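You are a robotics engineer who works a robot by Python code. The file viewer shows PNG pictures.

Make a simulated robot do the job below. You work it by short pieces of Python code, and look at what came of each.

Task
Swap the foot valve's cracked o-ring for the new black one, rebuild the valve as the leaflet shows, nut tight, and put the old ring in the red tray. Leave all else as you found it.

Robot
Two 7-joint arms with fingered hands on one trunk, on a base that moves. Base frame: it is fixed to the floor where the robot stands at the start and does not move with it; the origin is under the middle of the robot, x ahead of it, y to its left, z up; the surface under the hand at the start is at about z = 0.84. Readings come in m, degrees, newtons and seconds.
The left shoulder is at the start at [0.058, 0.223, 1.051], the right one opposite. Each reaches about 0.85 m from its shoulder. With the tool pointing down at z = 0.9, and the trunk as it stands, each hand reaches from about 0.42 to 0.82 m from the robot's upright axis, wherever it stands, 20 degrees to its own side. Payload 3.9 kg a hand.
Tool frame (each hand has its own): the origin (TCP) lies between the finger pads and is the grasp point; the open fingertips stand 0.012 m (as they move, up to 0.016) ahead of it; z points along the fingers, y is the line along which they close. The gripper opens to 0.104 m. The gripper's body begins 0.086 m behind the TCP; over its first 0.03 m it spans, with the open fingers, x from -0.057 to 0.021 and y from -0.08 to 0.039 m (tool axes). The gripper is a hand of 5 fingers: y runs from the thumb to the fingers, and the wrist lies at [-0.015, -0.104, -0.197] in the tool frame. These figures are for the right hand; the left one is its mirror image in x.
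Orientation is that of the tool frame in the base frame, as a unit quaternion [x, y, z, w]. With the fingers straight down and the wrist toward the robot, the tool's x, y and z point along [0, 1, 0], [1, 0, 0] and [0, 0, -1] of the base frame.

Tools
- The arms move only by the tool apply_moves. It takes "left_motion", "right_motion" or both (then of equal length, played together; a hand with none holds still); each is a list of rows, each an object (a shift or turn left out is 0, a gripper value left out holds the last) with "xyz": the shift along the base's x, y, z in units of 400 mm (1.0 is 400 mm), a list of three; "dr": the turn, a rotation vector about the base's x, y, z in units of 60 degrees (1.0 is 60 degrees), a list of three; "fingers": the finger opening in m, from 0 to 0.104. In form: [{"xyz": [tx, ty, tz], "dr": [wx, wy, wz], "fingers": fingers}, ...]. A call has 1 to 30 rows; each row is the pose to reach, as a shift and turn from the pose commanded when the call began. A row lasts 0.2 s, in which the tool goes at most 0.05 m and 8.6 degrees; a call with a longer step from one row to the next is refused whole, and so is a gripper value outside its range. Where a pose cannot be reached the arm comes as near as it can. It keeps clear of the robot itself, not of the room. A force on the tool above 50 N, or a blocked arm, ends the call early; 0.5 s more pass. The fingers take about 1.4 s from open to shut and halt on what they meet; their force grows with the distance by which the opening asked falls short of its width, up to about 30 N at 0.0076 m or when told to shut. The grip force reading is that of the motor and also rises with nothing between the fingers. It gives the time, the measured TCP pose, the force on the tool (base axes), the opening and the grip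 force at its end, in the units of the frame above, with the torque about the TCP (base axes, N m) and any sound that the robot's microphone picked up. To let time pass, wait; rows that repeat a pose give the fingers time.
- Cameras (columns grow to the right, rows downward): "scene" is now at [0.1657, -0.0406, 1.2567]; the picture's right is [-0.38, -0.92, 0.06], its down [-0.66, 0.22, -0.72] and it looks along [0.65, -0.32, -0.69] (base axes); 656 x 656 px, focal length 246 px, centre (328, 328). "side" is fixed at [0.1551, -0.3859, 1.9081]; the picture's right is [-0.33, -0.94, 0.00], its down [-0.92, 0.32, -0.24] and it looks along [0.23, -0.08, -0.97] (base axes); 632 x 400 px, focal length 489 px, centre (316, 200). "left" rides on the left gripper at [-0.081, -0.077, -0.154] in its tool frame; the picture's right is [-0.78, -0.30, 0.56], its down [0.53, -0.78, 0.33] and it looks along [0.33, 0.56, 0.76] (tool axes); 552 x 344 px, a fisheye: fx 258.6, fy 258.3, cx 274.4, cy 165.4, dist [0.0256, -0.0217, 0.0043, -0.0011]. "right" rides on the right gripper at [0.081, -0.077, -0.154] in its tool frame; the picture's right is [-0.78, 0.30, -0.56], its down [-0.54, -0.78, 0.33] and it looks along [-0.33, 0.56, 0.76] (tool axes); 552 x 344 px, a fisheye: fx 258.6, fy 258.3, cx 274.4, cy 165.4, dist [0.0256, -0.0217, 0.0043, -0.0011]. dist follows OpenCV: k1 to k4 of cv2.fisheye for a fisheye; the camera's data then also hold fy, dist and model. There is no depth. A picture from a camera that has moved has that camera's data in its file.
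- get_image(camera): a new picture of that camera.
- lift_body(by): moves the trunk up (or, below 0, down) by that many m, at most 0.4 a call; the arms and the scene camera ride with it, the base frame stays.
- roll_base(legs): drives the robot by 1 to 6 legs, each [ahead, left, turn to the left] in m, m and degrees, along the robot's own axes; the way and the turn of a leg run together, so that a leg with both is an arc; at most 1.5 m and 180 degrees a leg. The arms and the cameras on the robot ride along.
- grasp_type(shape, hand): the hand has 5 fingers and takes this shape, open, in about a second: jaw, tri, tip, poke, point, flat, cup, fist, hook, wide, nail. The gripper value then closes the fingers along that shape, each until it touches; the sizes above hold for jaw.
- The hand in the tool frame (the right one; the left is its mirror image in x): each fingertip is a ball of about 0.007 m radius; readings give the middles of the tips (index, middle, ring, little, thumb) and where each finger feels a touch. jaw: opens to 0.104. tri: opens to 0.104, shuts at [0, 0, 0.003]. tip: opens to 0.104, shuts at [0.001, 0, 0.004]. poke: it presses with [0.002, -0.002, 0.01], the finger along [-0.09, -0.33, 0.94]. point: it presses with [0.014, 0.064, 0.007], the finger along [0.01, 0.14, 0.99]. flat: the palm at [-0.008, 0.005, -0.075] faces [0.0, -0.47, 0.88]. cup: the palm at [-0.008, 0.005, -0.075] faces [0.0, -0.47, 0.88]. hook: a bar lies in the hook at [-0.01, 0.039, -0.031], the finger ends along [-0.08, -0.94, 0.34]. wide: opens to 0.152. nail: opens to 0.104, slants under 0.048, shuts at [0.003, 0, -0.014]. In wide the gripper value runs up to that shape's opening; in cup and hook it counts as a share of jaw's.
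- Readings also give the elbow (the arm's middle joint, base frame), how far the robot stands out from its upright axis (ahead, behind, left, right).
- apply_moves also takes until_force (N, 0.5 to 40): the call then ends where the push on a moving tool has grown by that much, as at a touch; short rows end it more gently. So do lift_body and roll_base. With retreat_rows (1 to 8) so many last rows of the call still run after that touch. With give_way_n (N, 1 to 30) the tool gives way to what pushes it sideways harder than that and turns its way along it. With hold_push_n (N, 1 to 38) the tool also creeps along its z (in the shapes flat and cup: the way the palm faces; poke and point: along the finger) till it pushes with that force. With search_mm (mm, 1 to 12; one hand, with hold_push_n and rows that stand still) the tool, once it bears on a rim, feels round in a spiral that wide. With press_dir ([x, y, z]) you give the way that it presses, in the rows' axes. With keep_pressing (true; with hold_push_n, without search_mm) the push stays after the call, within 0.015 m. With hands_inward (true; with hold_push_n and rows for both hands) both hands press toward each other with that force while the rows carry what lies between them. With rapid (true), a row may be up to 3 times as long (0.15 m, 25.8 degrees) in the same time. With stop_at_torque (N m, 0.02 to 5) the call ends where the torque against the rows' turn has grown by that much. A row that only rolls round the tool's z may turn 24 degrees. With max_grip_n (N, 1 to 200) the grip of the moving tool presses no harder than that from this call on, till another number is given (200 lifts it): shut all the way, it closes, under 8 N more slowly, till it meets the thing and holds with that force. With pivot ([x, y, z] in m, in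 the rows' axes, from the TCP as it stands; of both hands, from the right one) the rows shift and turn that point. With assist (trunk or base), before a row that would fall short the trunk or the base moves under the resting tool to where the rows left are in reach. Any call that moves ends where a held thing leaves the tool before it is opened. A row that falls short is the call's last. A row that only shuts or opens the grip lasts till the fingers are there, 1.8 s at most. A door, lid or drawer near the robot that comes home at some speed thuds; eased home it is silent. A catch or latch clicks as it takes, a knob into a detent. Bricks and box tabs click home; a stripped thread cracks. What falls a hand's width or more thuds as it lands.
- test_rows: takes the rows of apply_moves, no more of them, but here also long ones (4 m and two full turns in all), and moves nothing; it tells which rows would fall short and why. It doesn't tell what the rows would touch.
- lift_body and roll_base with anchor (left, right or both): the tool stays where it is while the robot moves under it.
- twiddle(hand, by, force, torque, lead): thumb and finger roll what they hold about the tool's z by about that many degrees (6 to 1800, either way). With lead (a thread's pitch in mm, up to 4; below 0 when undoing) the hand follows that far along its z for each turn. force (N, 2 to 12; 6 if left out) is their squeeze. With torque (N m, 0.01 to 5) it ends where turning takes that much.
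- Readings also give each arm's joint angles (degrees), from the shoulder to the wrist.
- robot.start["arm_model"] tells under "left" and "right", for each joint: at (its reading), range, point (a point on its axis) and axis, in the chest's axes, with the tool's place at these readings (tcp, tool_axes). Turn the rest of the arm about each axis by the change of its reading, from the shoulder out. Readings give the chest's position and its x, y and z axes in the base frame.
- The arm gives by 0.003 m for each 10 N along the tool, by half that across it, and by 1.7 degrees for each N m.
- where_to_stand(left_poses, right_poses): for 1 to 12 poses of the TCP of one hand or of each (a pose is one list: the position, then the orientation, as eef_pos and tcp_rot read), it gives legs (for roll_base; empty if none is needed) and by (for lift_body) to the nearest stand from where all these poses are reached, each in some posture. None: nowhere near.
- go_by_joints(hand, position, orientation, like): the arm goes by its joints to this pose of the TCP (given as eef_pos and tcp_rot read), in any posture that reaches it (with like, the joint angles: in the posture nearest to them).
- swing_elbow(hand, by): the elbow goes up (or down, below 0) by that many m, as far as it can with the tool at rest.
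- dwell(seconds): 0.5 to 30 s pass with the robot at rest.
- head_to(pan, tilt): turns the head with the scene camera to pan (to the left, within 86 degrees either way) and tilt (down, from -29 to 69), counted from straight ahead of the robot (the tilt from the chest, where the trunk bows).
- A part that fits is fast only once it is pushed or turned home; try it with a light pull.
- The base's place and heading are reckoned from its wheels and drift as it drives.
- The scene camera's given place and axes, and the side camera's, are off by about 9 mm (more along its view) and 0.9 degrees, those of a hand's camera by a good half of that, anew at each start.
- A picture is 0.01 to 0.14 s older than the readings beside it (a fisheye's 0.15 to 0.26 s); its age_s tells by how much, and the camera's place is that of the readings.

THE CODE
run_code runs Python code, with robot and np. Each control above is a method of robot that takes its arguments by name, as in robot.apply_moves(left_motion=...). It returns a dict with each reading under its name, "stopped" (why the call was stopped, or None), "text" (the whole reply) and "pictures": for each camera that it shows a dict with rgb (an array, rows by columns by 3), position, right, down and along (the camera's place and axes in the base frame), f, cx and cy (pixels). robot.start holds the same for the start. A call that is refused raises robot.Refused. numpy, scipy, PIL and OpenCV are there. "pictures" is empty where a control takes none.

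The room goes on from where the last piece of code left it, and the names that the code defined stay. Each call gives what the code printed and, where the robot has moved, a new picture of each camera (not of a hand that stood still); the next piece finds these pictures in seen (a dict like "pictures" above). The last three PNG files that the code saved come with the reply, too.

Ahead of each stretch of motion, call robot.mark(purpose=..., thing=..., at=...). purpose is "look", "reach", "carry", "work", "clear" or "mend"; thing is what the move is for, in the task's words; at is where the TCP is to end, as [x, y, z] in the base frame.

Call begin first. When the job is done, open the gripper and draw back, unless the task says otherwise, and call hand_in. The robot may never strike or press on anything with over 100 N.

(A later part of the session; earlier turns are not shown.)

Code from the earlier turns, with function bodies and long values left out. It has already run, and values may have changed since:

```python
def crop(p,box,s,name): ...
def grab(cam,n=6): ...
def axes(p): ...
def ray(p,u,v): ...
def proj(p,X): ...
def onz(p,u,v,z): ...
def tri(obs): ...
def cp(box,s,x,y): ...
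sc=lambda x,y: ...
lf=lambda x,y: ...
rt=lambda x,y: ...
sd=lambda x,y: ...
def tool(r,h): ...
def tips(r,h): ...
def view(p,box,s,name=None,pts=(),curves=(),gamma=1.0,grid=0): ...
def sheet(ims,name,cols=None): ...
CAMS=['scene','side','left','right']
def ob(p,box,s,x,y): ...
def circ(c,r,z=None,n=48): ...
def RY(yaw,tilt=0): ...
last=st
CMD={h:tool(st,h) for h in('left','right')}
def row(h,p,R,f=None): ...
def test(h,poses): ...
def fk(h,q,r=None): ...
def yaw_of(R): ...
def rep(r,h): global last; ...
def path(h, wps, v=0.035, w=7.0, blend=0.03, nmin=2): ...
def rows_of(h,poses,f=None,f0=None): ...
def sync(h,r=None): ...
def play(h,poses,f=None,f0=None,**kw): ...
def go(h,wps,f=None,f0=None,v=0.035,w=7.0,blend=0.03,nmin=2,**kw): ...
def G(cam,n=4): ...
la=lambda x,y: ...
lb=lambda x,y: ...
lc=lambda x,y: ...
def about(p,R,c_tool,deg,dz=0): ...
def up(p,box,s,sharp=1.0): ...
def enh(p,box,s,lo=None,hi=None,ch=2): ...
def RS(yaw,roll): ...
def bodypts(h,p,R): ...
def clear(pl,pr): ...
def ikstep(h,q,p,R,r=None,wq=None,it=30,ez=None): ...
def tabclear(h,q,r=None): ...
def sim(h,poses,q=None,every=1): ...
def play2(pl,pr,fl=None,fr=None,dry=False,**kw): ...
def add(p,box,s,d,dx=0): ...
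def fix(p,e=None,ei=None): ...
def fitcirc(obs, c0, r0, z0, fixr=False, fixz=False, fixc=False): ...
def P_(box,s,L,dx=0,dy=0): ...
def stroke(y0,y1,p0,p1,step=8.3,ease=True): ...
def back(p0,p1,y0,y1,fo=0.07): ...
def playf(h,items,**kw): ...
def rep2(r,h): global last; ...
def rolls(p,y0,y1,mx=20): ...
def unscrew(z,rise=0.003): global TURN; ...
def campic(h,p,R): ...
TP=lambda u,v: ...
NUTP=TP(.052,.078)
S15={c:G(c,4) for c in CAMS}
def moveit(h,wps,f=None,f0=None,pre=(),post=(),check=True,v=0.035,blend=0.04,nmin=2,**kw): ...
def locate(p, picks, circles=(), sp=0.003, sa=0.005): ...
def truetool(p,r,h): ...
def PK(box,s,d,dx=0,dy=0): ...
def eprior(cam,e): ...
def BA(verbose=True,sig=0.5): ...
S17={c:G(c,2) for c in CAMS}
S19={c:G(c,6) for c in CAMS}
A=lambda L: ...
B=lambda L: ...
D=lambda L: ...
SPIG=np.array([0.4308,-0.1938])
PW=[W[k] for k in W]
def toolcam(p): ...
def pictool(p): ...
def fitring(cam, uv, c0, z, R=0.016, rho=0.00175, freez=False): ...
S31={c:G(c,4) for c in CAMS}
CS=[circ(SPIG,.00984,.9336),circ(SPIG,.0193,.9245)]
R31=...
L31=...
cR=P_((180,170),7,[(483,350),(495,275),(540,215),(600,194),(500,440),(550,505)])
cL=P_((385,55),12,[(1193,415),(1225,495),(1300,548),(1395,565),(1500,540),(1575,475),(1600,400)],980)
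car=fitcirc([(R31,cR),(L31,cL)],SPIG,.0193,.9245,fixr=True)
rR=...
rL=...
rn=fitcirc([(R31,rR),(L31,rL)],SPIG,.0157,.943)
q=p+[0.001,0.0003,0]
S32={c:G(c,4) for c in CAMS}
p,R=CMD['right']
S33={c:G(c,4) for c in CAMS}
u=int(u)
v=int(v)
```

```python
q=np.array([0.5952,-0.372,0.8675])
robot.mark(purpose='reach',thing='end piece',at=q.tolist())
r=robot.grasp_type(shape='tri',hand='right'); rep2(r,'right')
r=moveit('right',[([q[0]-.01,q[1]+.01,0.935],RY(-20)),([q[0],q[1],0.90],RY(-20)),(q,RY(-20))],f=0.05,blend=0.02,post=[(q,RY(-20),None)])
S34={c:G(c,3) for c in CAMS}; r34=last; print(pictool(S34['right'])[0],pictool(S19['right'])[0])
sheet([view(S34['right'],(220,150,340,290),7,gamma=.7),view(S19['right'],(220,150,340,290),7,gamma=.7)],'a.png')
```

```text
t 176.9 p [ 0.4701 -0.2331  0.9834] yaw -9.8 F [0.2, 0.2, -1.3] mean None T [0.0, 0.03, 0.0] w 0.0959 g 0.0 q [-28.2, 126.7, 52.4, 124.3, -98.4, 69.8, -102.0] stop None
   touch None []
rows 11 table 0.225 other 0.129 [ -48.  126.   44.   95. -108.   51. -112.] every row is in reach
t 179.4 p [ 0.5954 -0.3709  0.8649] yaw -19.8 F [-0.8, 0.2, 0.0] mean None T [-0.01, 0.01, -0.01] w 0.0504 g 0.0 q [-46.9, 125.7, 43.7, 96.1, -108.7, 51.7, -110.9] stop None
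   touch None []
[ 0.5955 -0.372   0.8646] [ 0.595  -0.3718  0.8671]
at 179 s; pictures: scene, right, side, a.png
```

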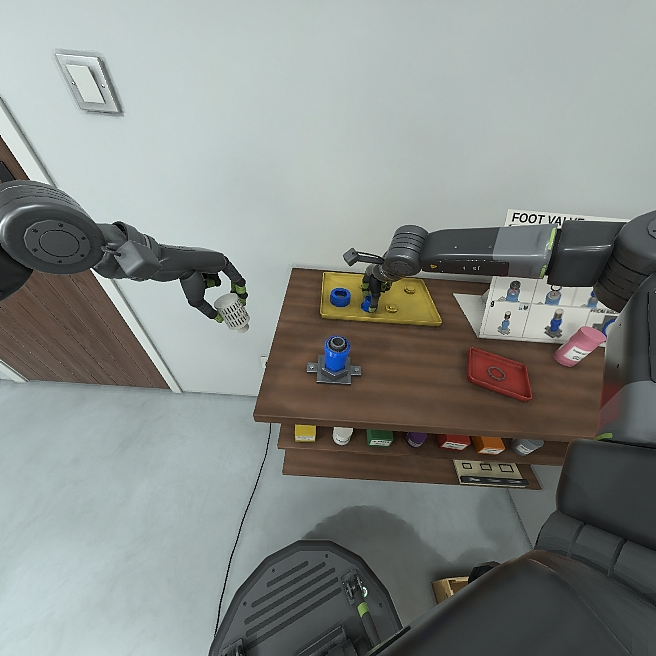

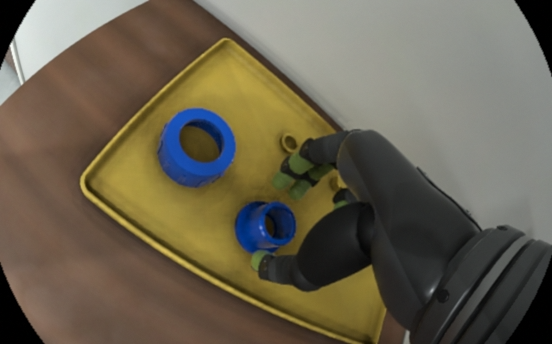

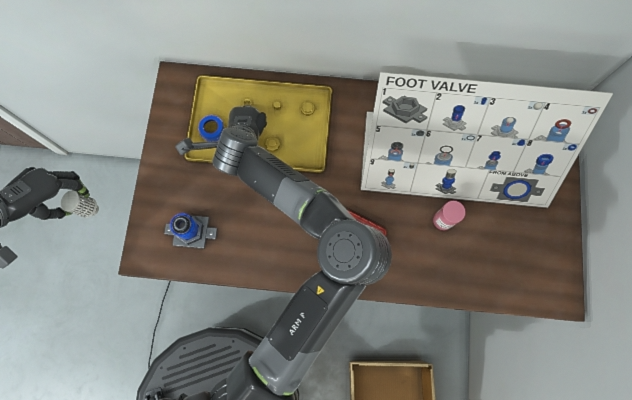

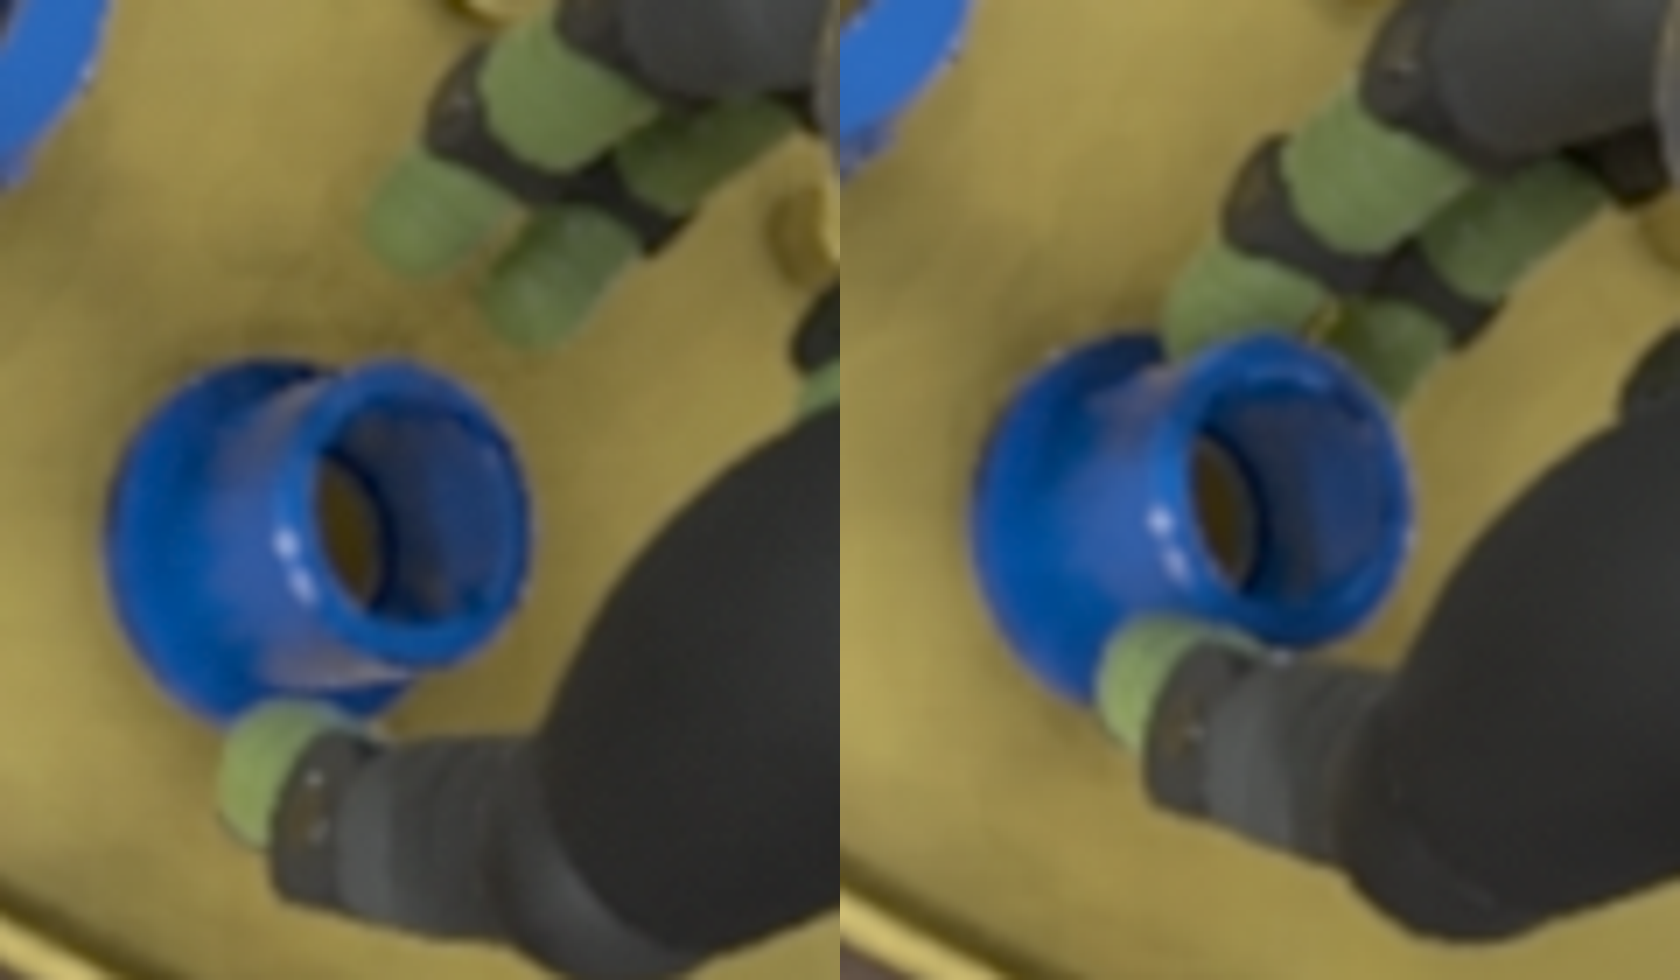

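```python
p,R=CMD['right']; p=p+[0,0,.0015]
r=playf('right',[(p,R,0.044),(p,R,0.0),(p,R,0.0)],max_grip_n=11); print(r['right_fingertips'])
S35={c:G(c,2) for c in ('right',)}; r35=last; print(pictool(S35['right'])[0])
ok=sum(t is not None for t in (r['right_touch'] or []))==3
if ok:
    q=np.array([0.4322,-0.194,0.968]); robot.mark(purpose='carry',thing='end piece',at=[q[0],q[1],0.951])
    r=moveit('right',[(p+[0,0,.08],R),([0.48,-0.245,1.0],RY(-12)),([q[0],q[1],0.995],RY(-10)),(q,RY(-10))],blend=0.025,post=[(q,RY(-10),None)]*2)
    S36={c:G(c,4) for c in CAMS}; r36=last; print(pictool(S36['right'])[0])
    sheet([view(fix(S36['right']),(175,175,315,285),7,gamma=.7,curves=CS,pts=PW),view(fix(S36['left']),(380,35,460,125),10,gamma=.75,curves=CS)],'a.png')
    sheet([view(S35['right'],(220,150,340,290),6,gamma=.7),view(S19['right'],(220,150,340,290),6,gamma=.7)],'b.png')
```

```text
t 181.1 p [ 0.5957 -0.3703  0.8666] yaw -19.8 F [0.5, 0.0, 0.3] mean [0.07, -0.12, 0.15] T [0.0, -0.02, -0.01] w 0.0264 g 8.4 q [-46.6, 125.7, 43.7, 96.2, -108.6, 51.9, -110.9] stop None
   touch [[0.0067, 0.016, 0.0039], [-0.0058, 0.0171, 0.0044], None, None, [-0.0007, -0.0156, 0.003]] []
[[0.009, 0.0192, 0.0042], [-0.0084, 0.0205, 0.0044], [-0.0249, -0.0061, -0.0589], [-0.0361, -0.0082, -0.0645], [0.0, -0.022, 0.0029]]
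[ 0.5943 -0.372   0.8675]
rows 16 table 0.244 other 0.085 [-27. 131.  53. 132. -98.  71. -90.] every row is in reach
t 185.0 p [ 0.4339 -0.1935  0.9671] yaw -10.1 F [0.1, 1.4, 0.1] mean [0.14, 0.26, 0.11] T [0.02, -0.01, 0.0] w 0.026 g 10.4 q [-28.2, 131.6, 53.9, 132.3, -99.5, 71.3, -89.2] stop None
   touch [[0.0072, 0.0146, 0.0042], [-0.0055, 0.0165, 0.0042], None, None, [-0.0021, -0.016, 0.0024]] []
[ 0.4339 -0.1932  0.9674]
at 185 s; pictures: scene, right, side, a.png, b.png
```

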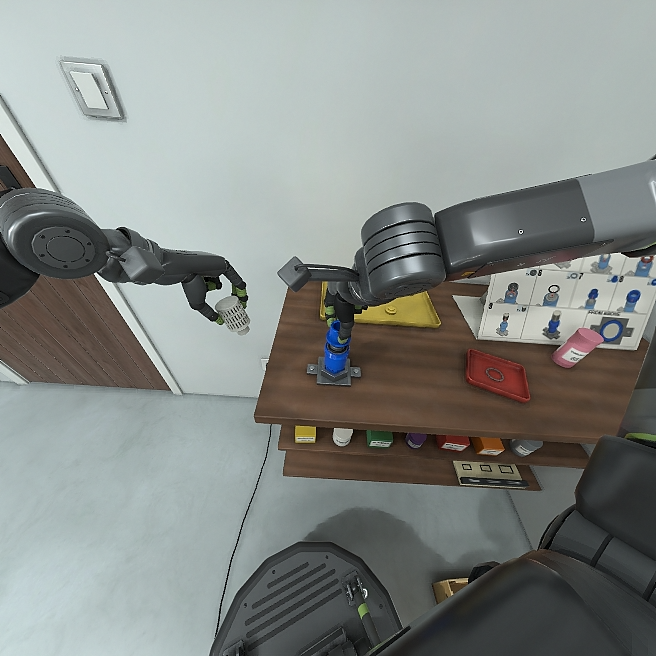

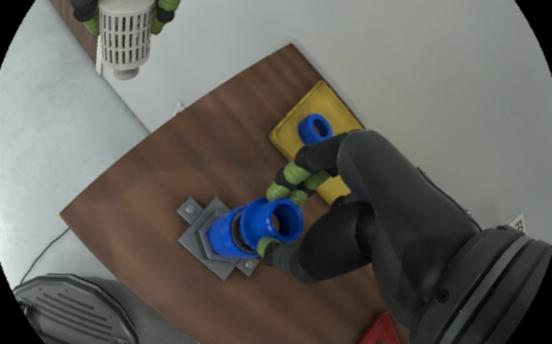

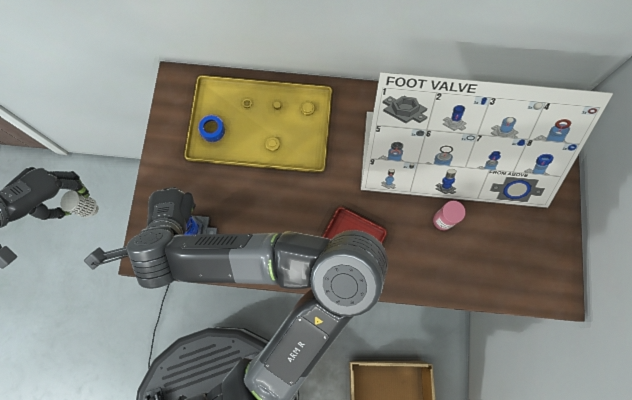

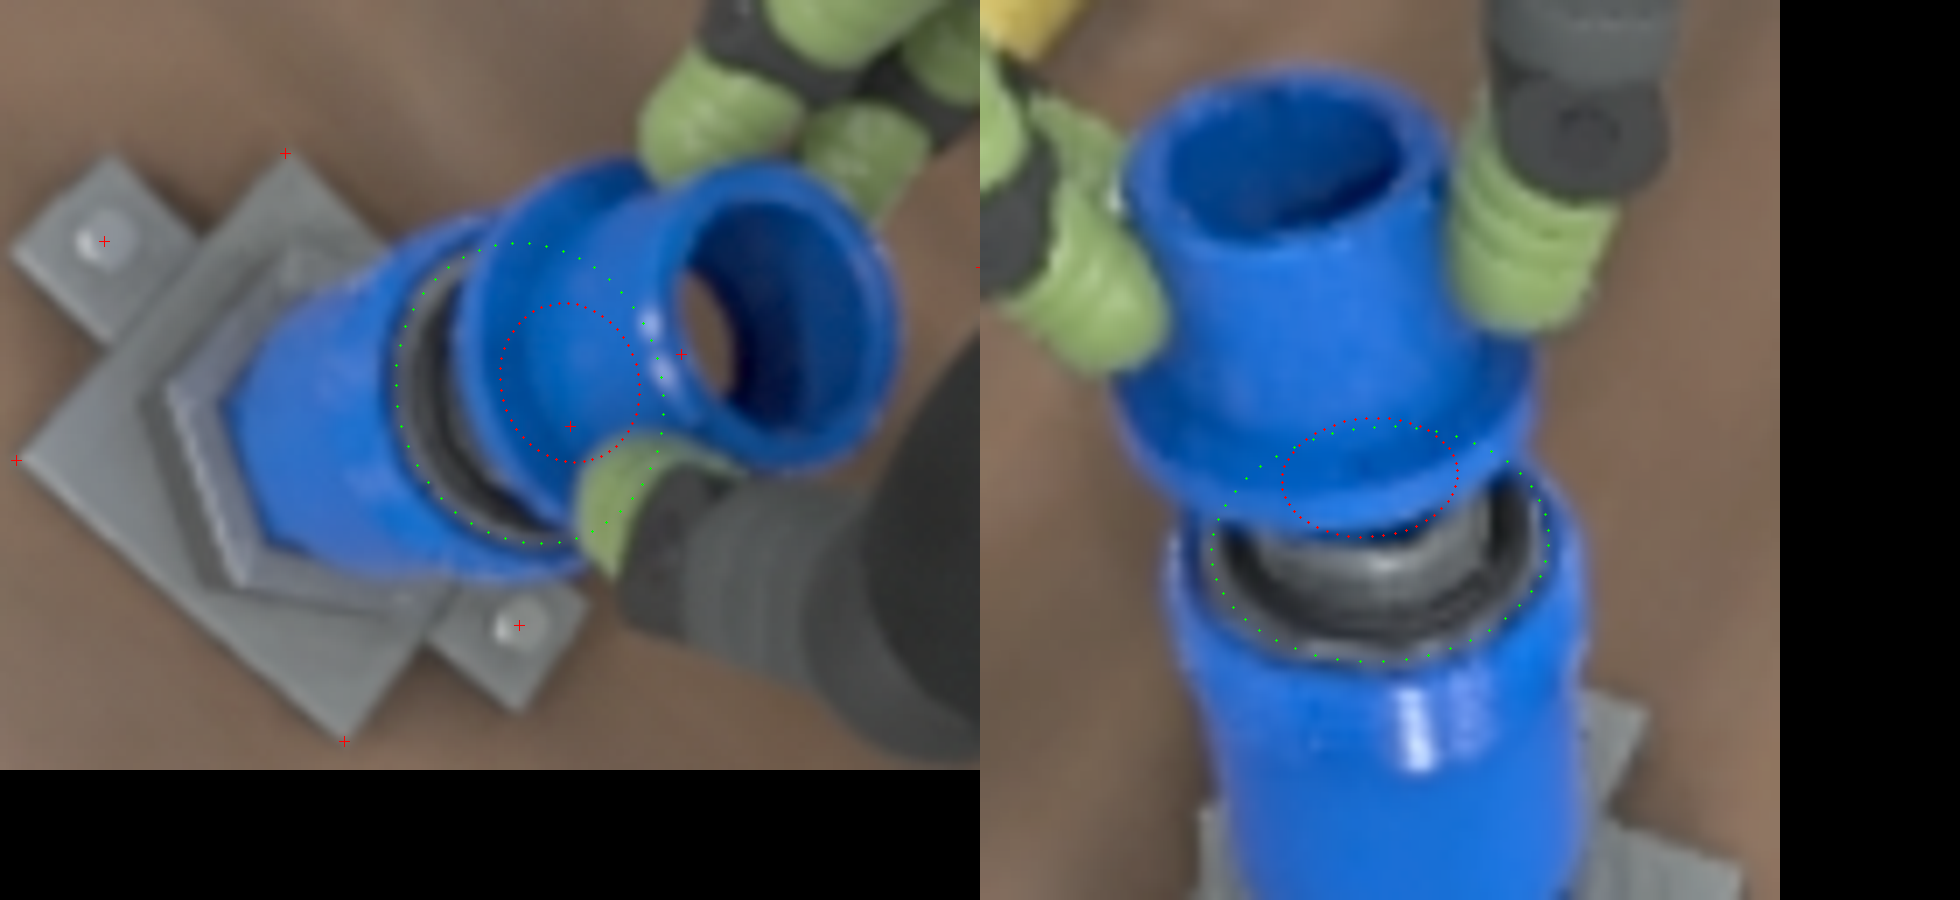

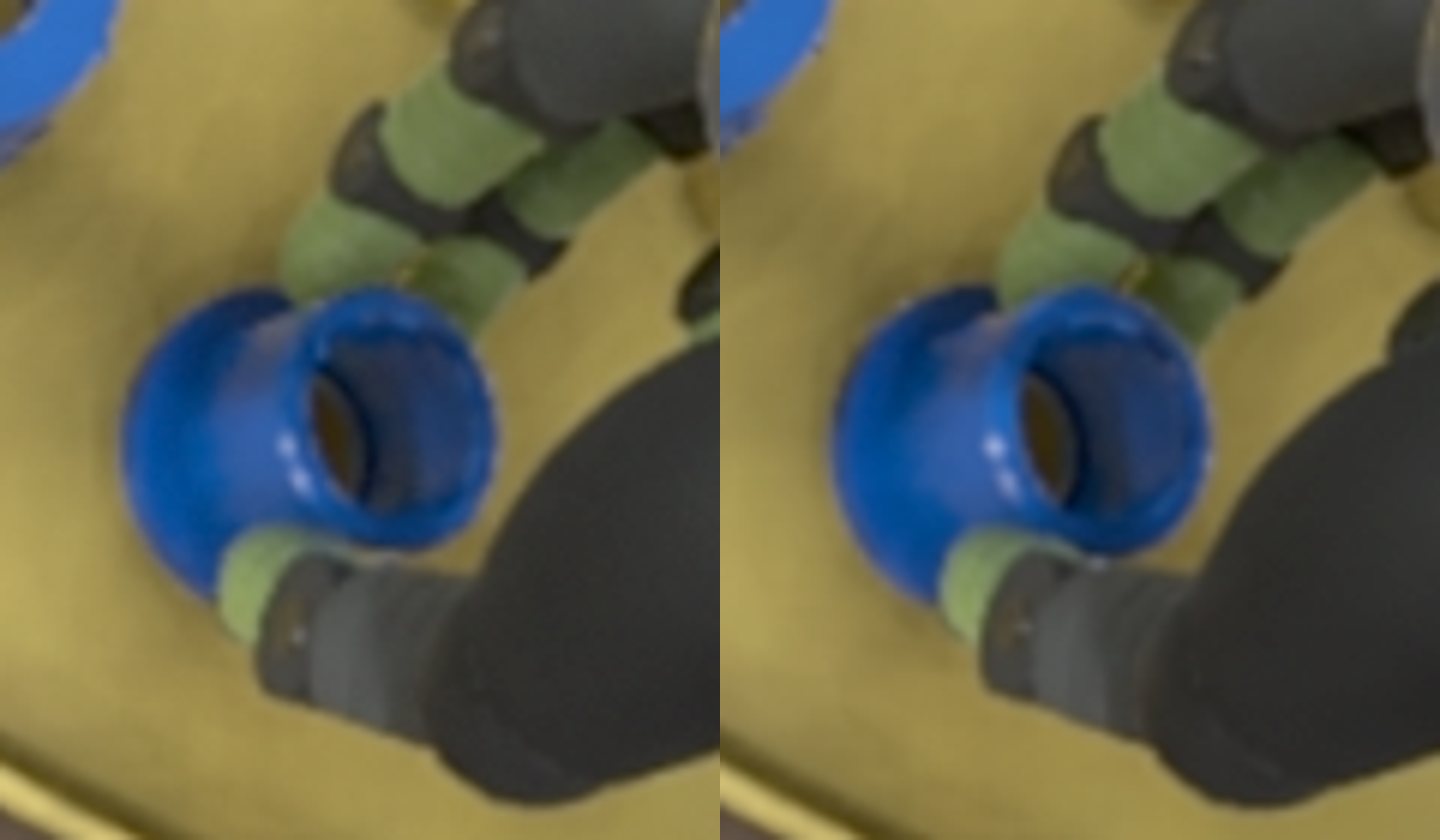

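```python
cL=P_((380,35),10,[(1203,555),(1230,620),(1290,655),(1375,668),(1460,648),(1525,595),(1543,530)],980)
R36=locate(S36['right'],PK((175,175),7,{'bolt L':(106,241),'plate BL':(290,152),'plate FL':(18,458),'plate FR':(345,741),'bolt R':(521,624)}),sp=.0015,sa=.003)
L36=locate(S36['left'],PK((380,35),10,{'plate FR':(1742,868)},980),circles=[(SPIG,.0193,.9245,cL)],sp=.001,sa=.003)
car=fitcirc([(R36,P_((175,175),7,[(393,385),(403,320),(430,275),(405,455),(440,505),(490,540),(540,548)])),(L36,cL)],SPIG,.0193,.9245,fixr=True); print('carrier',car)
top=fitcirc([(R36,P_((175,175),7,[(678,290),(695,230),(750,200),(815,225),(860,290),(868,350),(845,410),(795,436),(730,410),(690,355)])),(L36,P_((380,35),10,[(1168,175),(1200,120),(1290,93),(1370,112),(1400,160),(1370,212),(1280,238),(1200,222)],980))],SPIG,.012,.975); print('bore top',top,top[0]-car[0])
fl=fitcirc([(R36,P_((175,175),7,[(455,340),(465,270),(500,212),(465,420),(495,480),(545,525)])),(L36,P_((380,35),10,[(1120,420),(1170,495),(1240,532),(1330,542),(1420,522),(1490,475),(1530,410)],980))],SPIG,.022,.945); print('flange bottom',fl,fl[0]-car[0])
sheet([view(R36,(215,185,315,265),9,gamma=.7,curves=[circ(top[0],top[1],top[2]),circ(fl[0],fl[1],fl[2]),CS[1]]),view(L36,(380,35,460,115),10,gamma=.75,curves=[circ(top[0],top[1],top[2]),circ(fl[0],fl[1],fl[2]),CS[1]])],'a.png')
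```

```text
right shift [-0.2  0.2 -0.1] rot [-0.   -0.03 -0.03] res [ 0.  -0.1 -0.4  0.   0.   0.1  0.2 -0.1  0.  -0. ]
left shift [-0.4 -0.2  0.3] rot [0.03 0.1  0.02] res [0.5 0.6 0.1 0.2 0.1 0.2 0.2 0.1 0.3]
carrier (array([ 0.4301, -0.1924]), 0.0193, np.float64(0.9255687551090154), 0.36151864998820543)
bore top (array([ 0.4321, -0.1938]), np.float64(0.012341344806142964), np.float64(0.9751166975344064), 0.4920606296643419) [ 0.002  -0.0014]
flange bottom (array([ 0.4324, -0.1939]), np.float64(0.023031760955829438), np.float64(0.9459484875588119), 0.5275670164823785) [ 0.0023 -0.0015]
at 185 s; pictures: a.png
```

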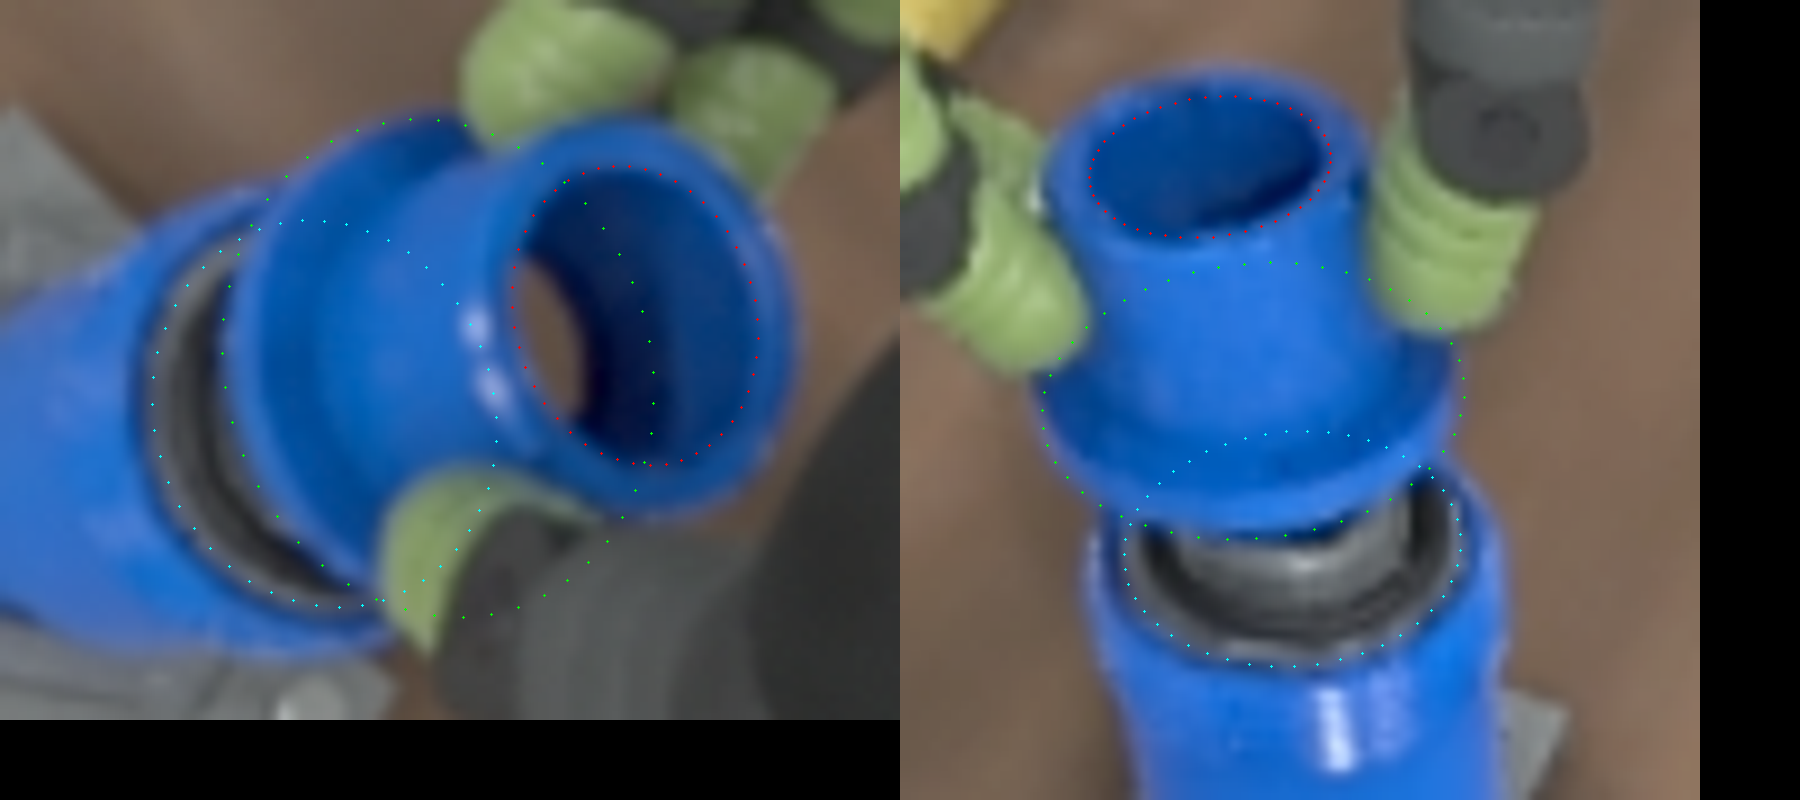

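```python
p,R=CMD['right']; q=p+[-0.0021,0.0003,0]
r=playf('right',[(q-[0,0,z],R,None) for z in np.arange(.002,.0221,.002)],until_force=3)
S37={c:G(c,4) for c in CAMS}; r37=last; print(pictool(S37['right'])[0])
sheet([view(S37['right'],(200,175,320,275),7,gamma=.7),view(S37['left'],(380,45,460,125),10,gamma=.75)],'a.png')
sheet([view(S17['right'],(200,175,320,275),7,gamma=.7),view(S17['left'],(380,45,460,125),10,gamma=.75)],'b.png')
```

```text
t 187.6 p [ 0.4307 -0.1933  0.9513] yaw -10.1 F [1.0, -0.3, 2.1] mean None T [0.0, -0.03, 0.03] w 0.0258 g 10.9 q [-30.7, 131.4, 53.5, 134.0, -103.0, 71.1, -86.5] stop stopped in row 11 (right hand): the force on the tool changed by as much as was asked; the commanded pose now lies on the row's line, as far along as the tool got
   touch [[0.0073, 0.015, 0.0044], [-0.007, 0.0176, 0.004], None, None, [-0.0006, -0.0156, 0.003]] []
[ 0.4307 -0.1932  0.9506]
at 188 s; pictures: scene, right, side, a.png, b.png
```

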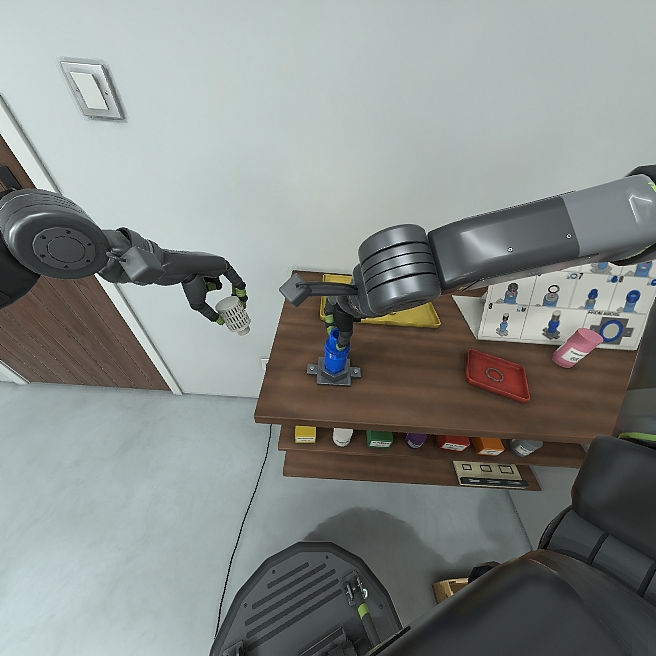

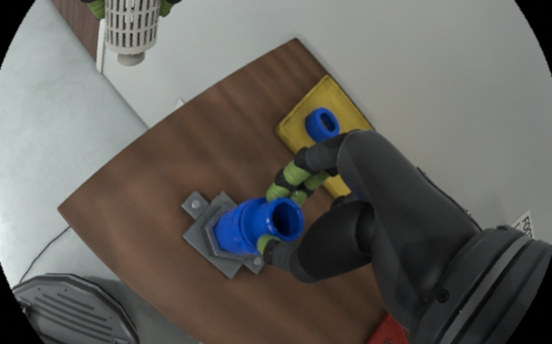

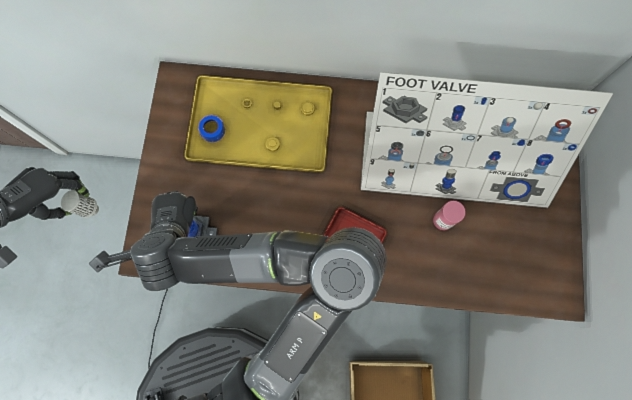

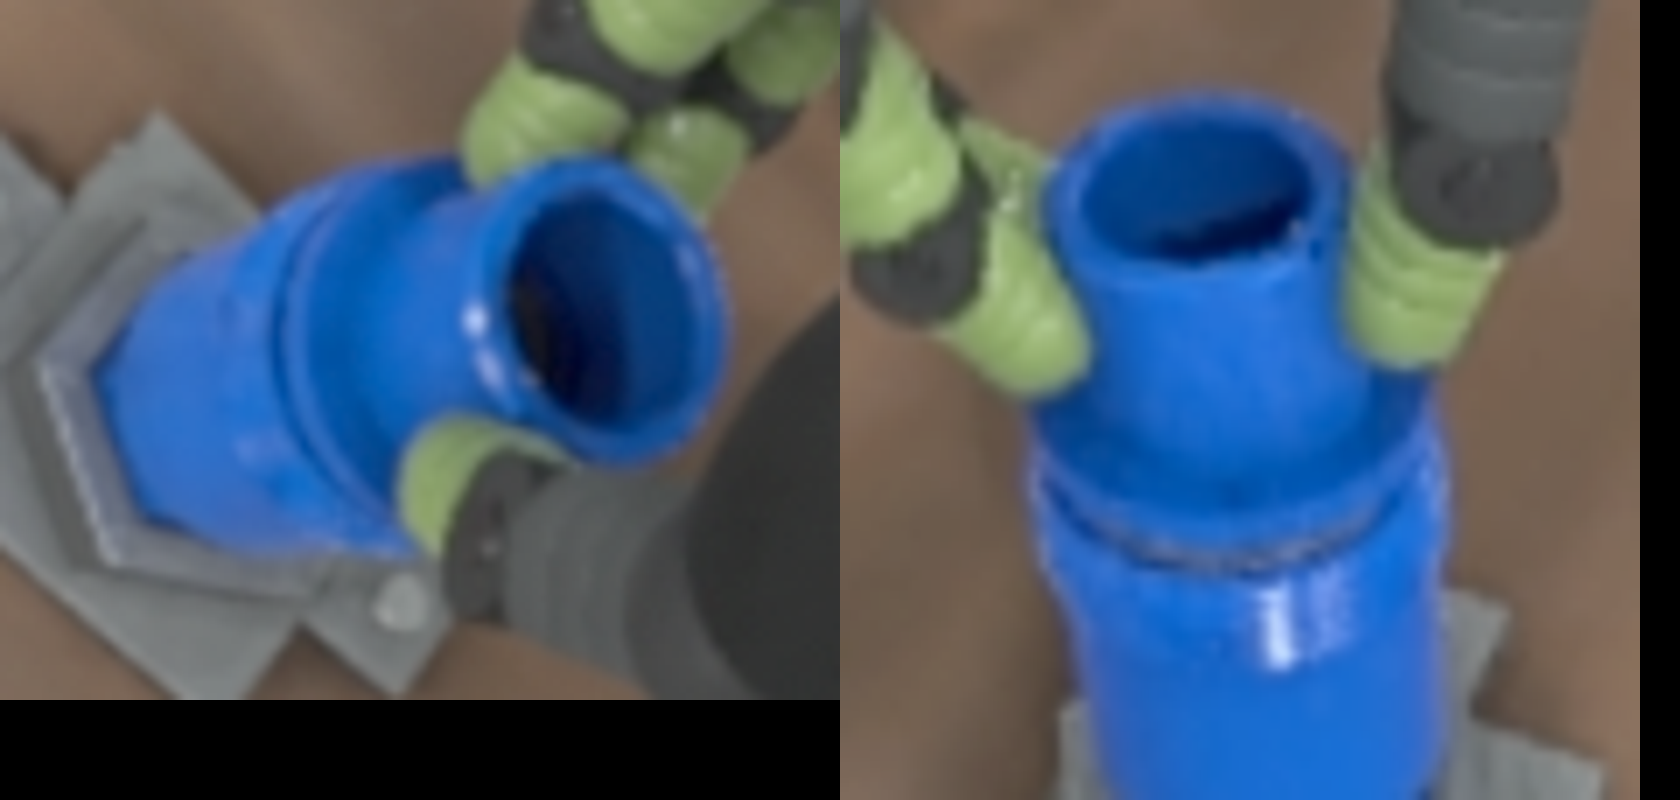

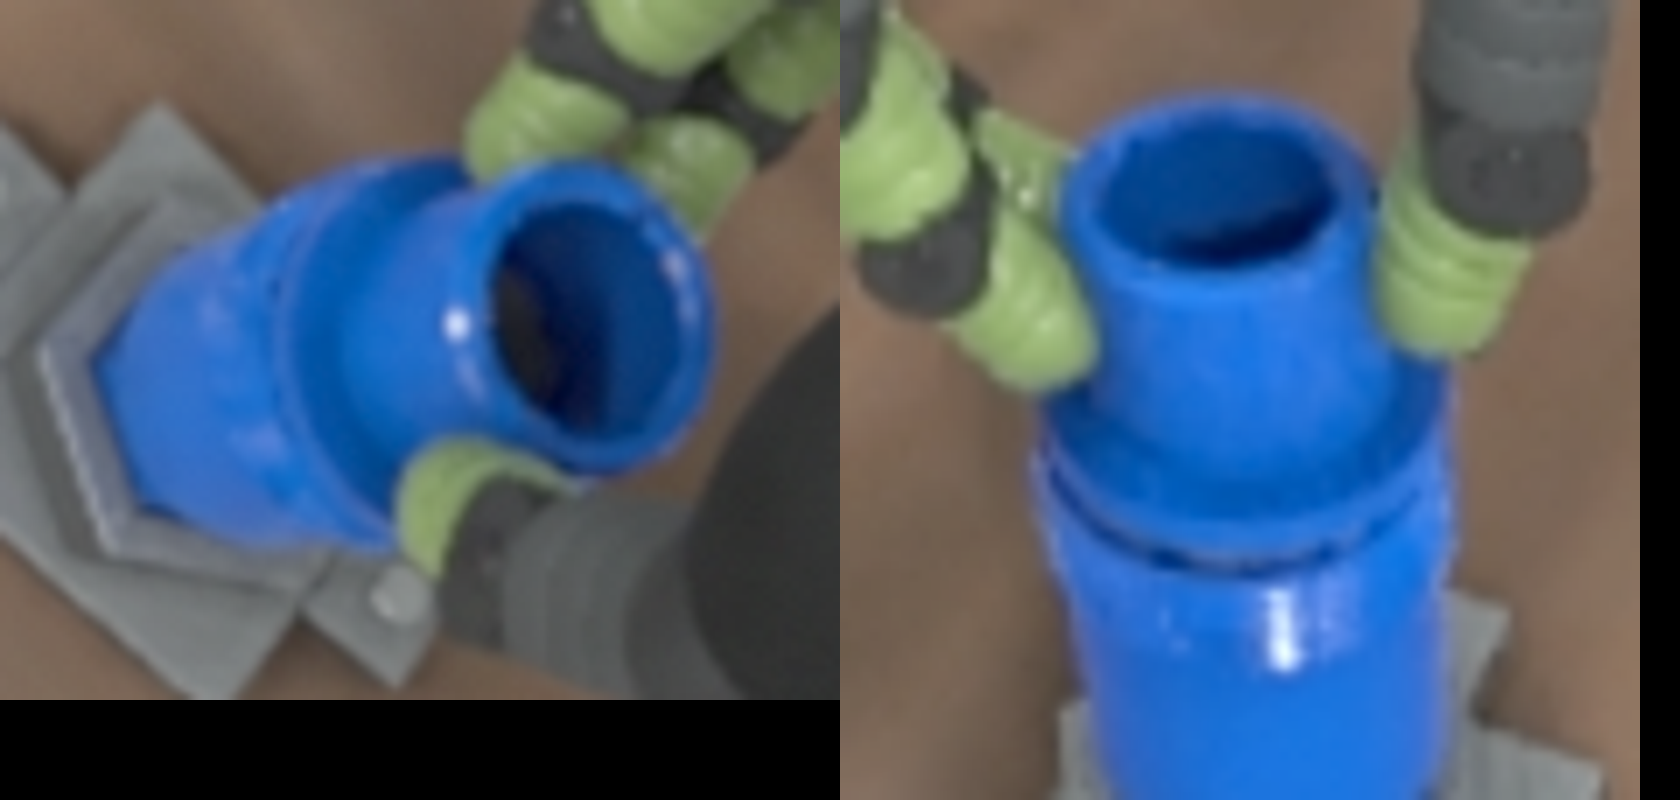

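```python
# nut's place from the picture taken while the hand rested in the tray
nt=fitcirc([(fix(S35['right']),[(180,134),(186,123),(198,119),(212,125),(222,139),(223,152),(214,161),(203,162),(188,153)])],NUTP,.018,.8715,fixz=True); print(nt)
view(fix(S35['right']),(140,90,260,200),7,'b.png',gamma=.7,curves=[circ([0.6448,-0.3056],.018,.8715),circ([0.6448,-0.3056],.0265,.8715),circ([0.6448,-0.3056],.0265,.8455)])
p,R=CMD['right']; q=np.array([0.6448,-0.3060,0.8615])
robot.mark(purpose='reach',thing='nut',at=q.tolist())
r=moveit('right',[(p+[0,0,.045],R),([0.48,-0.22,1.0],RY(-10)),([q[0]-.005,q[1]+.003,0.935],RY(-10)),([q[0],q[1],0.90],RY(-10)),(q,RY(-10))],f=0.074,f0=0.05,pre=[(p,R,0.05)],blend=0.022,post=[(q,RY(-10),None)]*2)
S38={c:G(c,3) for c in CAMS}; r38=last; print(pictool(S38['right'])[0],pictool(S15['right'])[0])
sheet([view(S38['right'],(220,140,340,290),6,gamma=.7),view(S15['right'],(220,140,340,290),6,gamma=.7)],'a.png')
sheet([view(S38['left'],(380,45,460,125),10,gamma=.75),view(S15['left'],(380,45,460,125),10,gamma=.75)],'c.png')
```

```text
(array([ 0.6384, -0.305 ]), np.float64(0.01616228839729853), 0.8715, 0.8838685056768372)
rows 17 table 0.219 other 0.084 [ -56.  136.   49.   85. -103.   46. -120.] every row is in reach
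t 192.3 p [ 0.6444 -0.304   0.861 ] yaw -9.6 F [0.0, -0.6, 0.4] mean [0.23, -0.26, -0.37] T [0.01, 0.0, 0.01] w 0.0737 g 0.0 q [-55.3, 136.8, 48.6, 85.6, -102.1, 45.5, -119.9] stop None
   touch None []
[ 0.645  -0.3045  0.8613] [ 0.6433 -0.3059  0.8592]
at 192 s; pictures: scene, right, side, b.png, a.png, c.png
```

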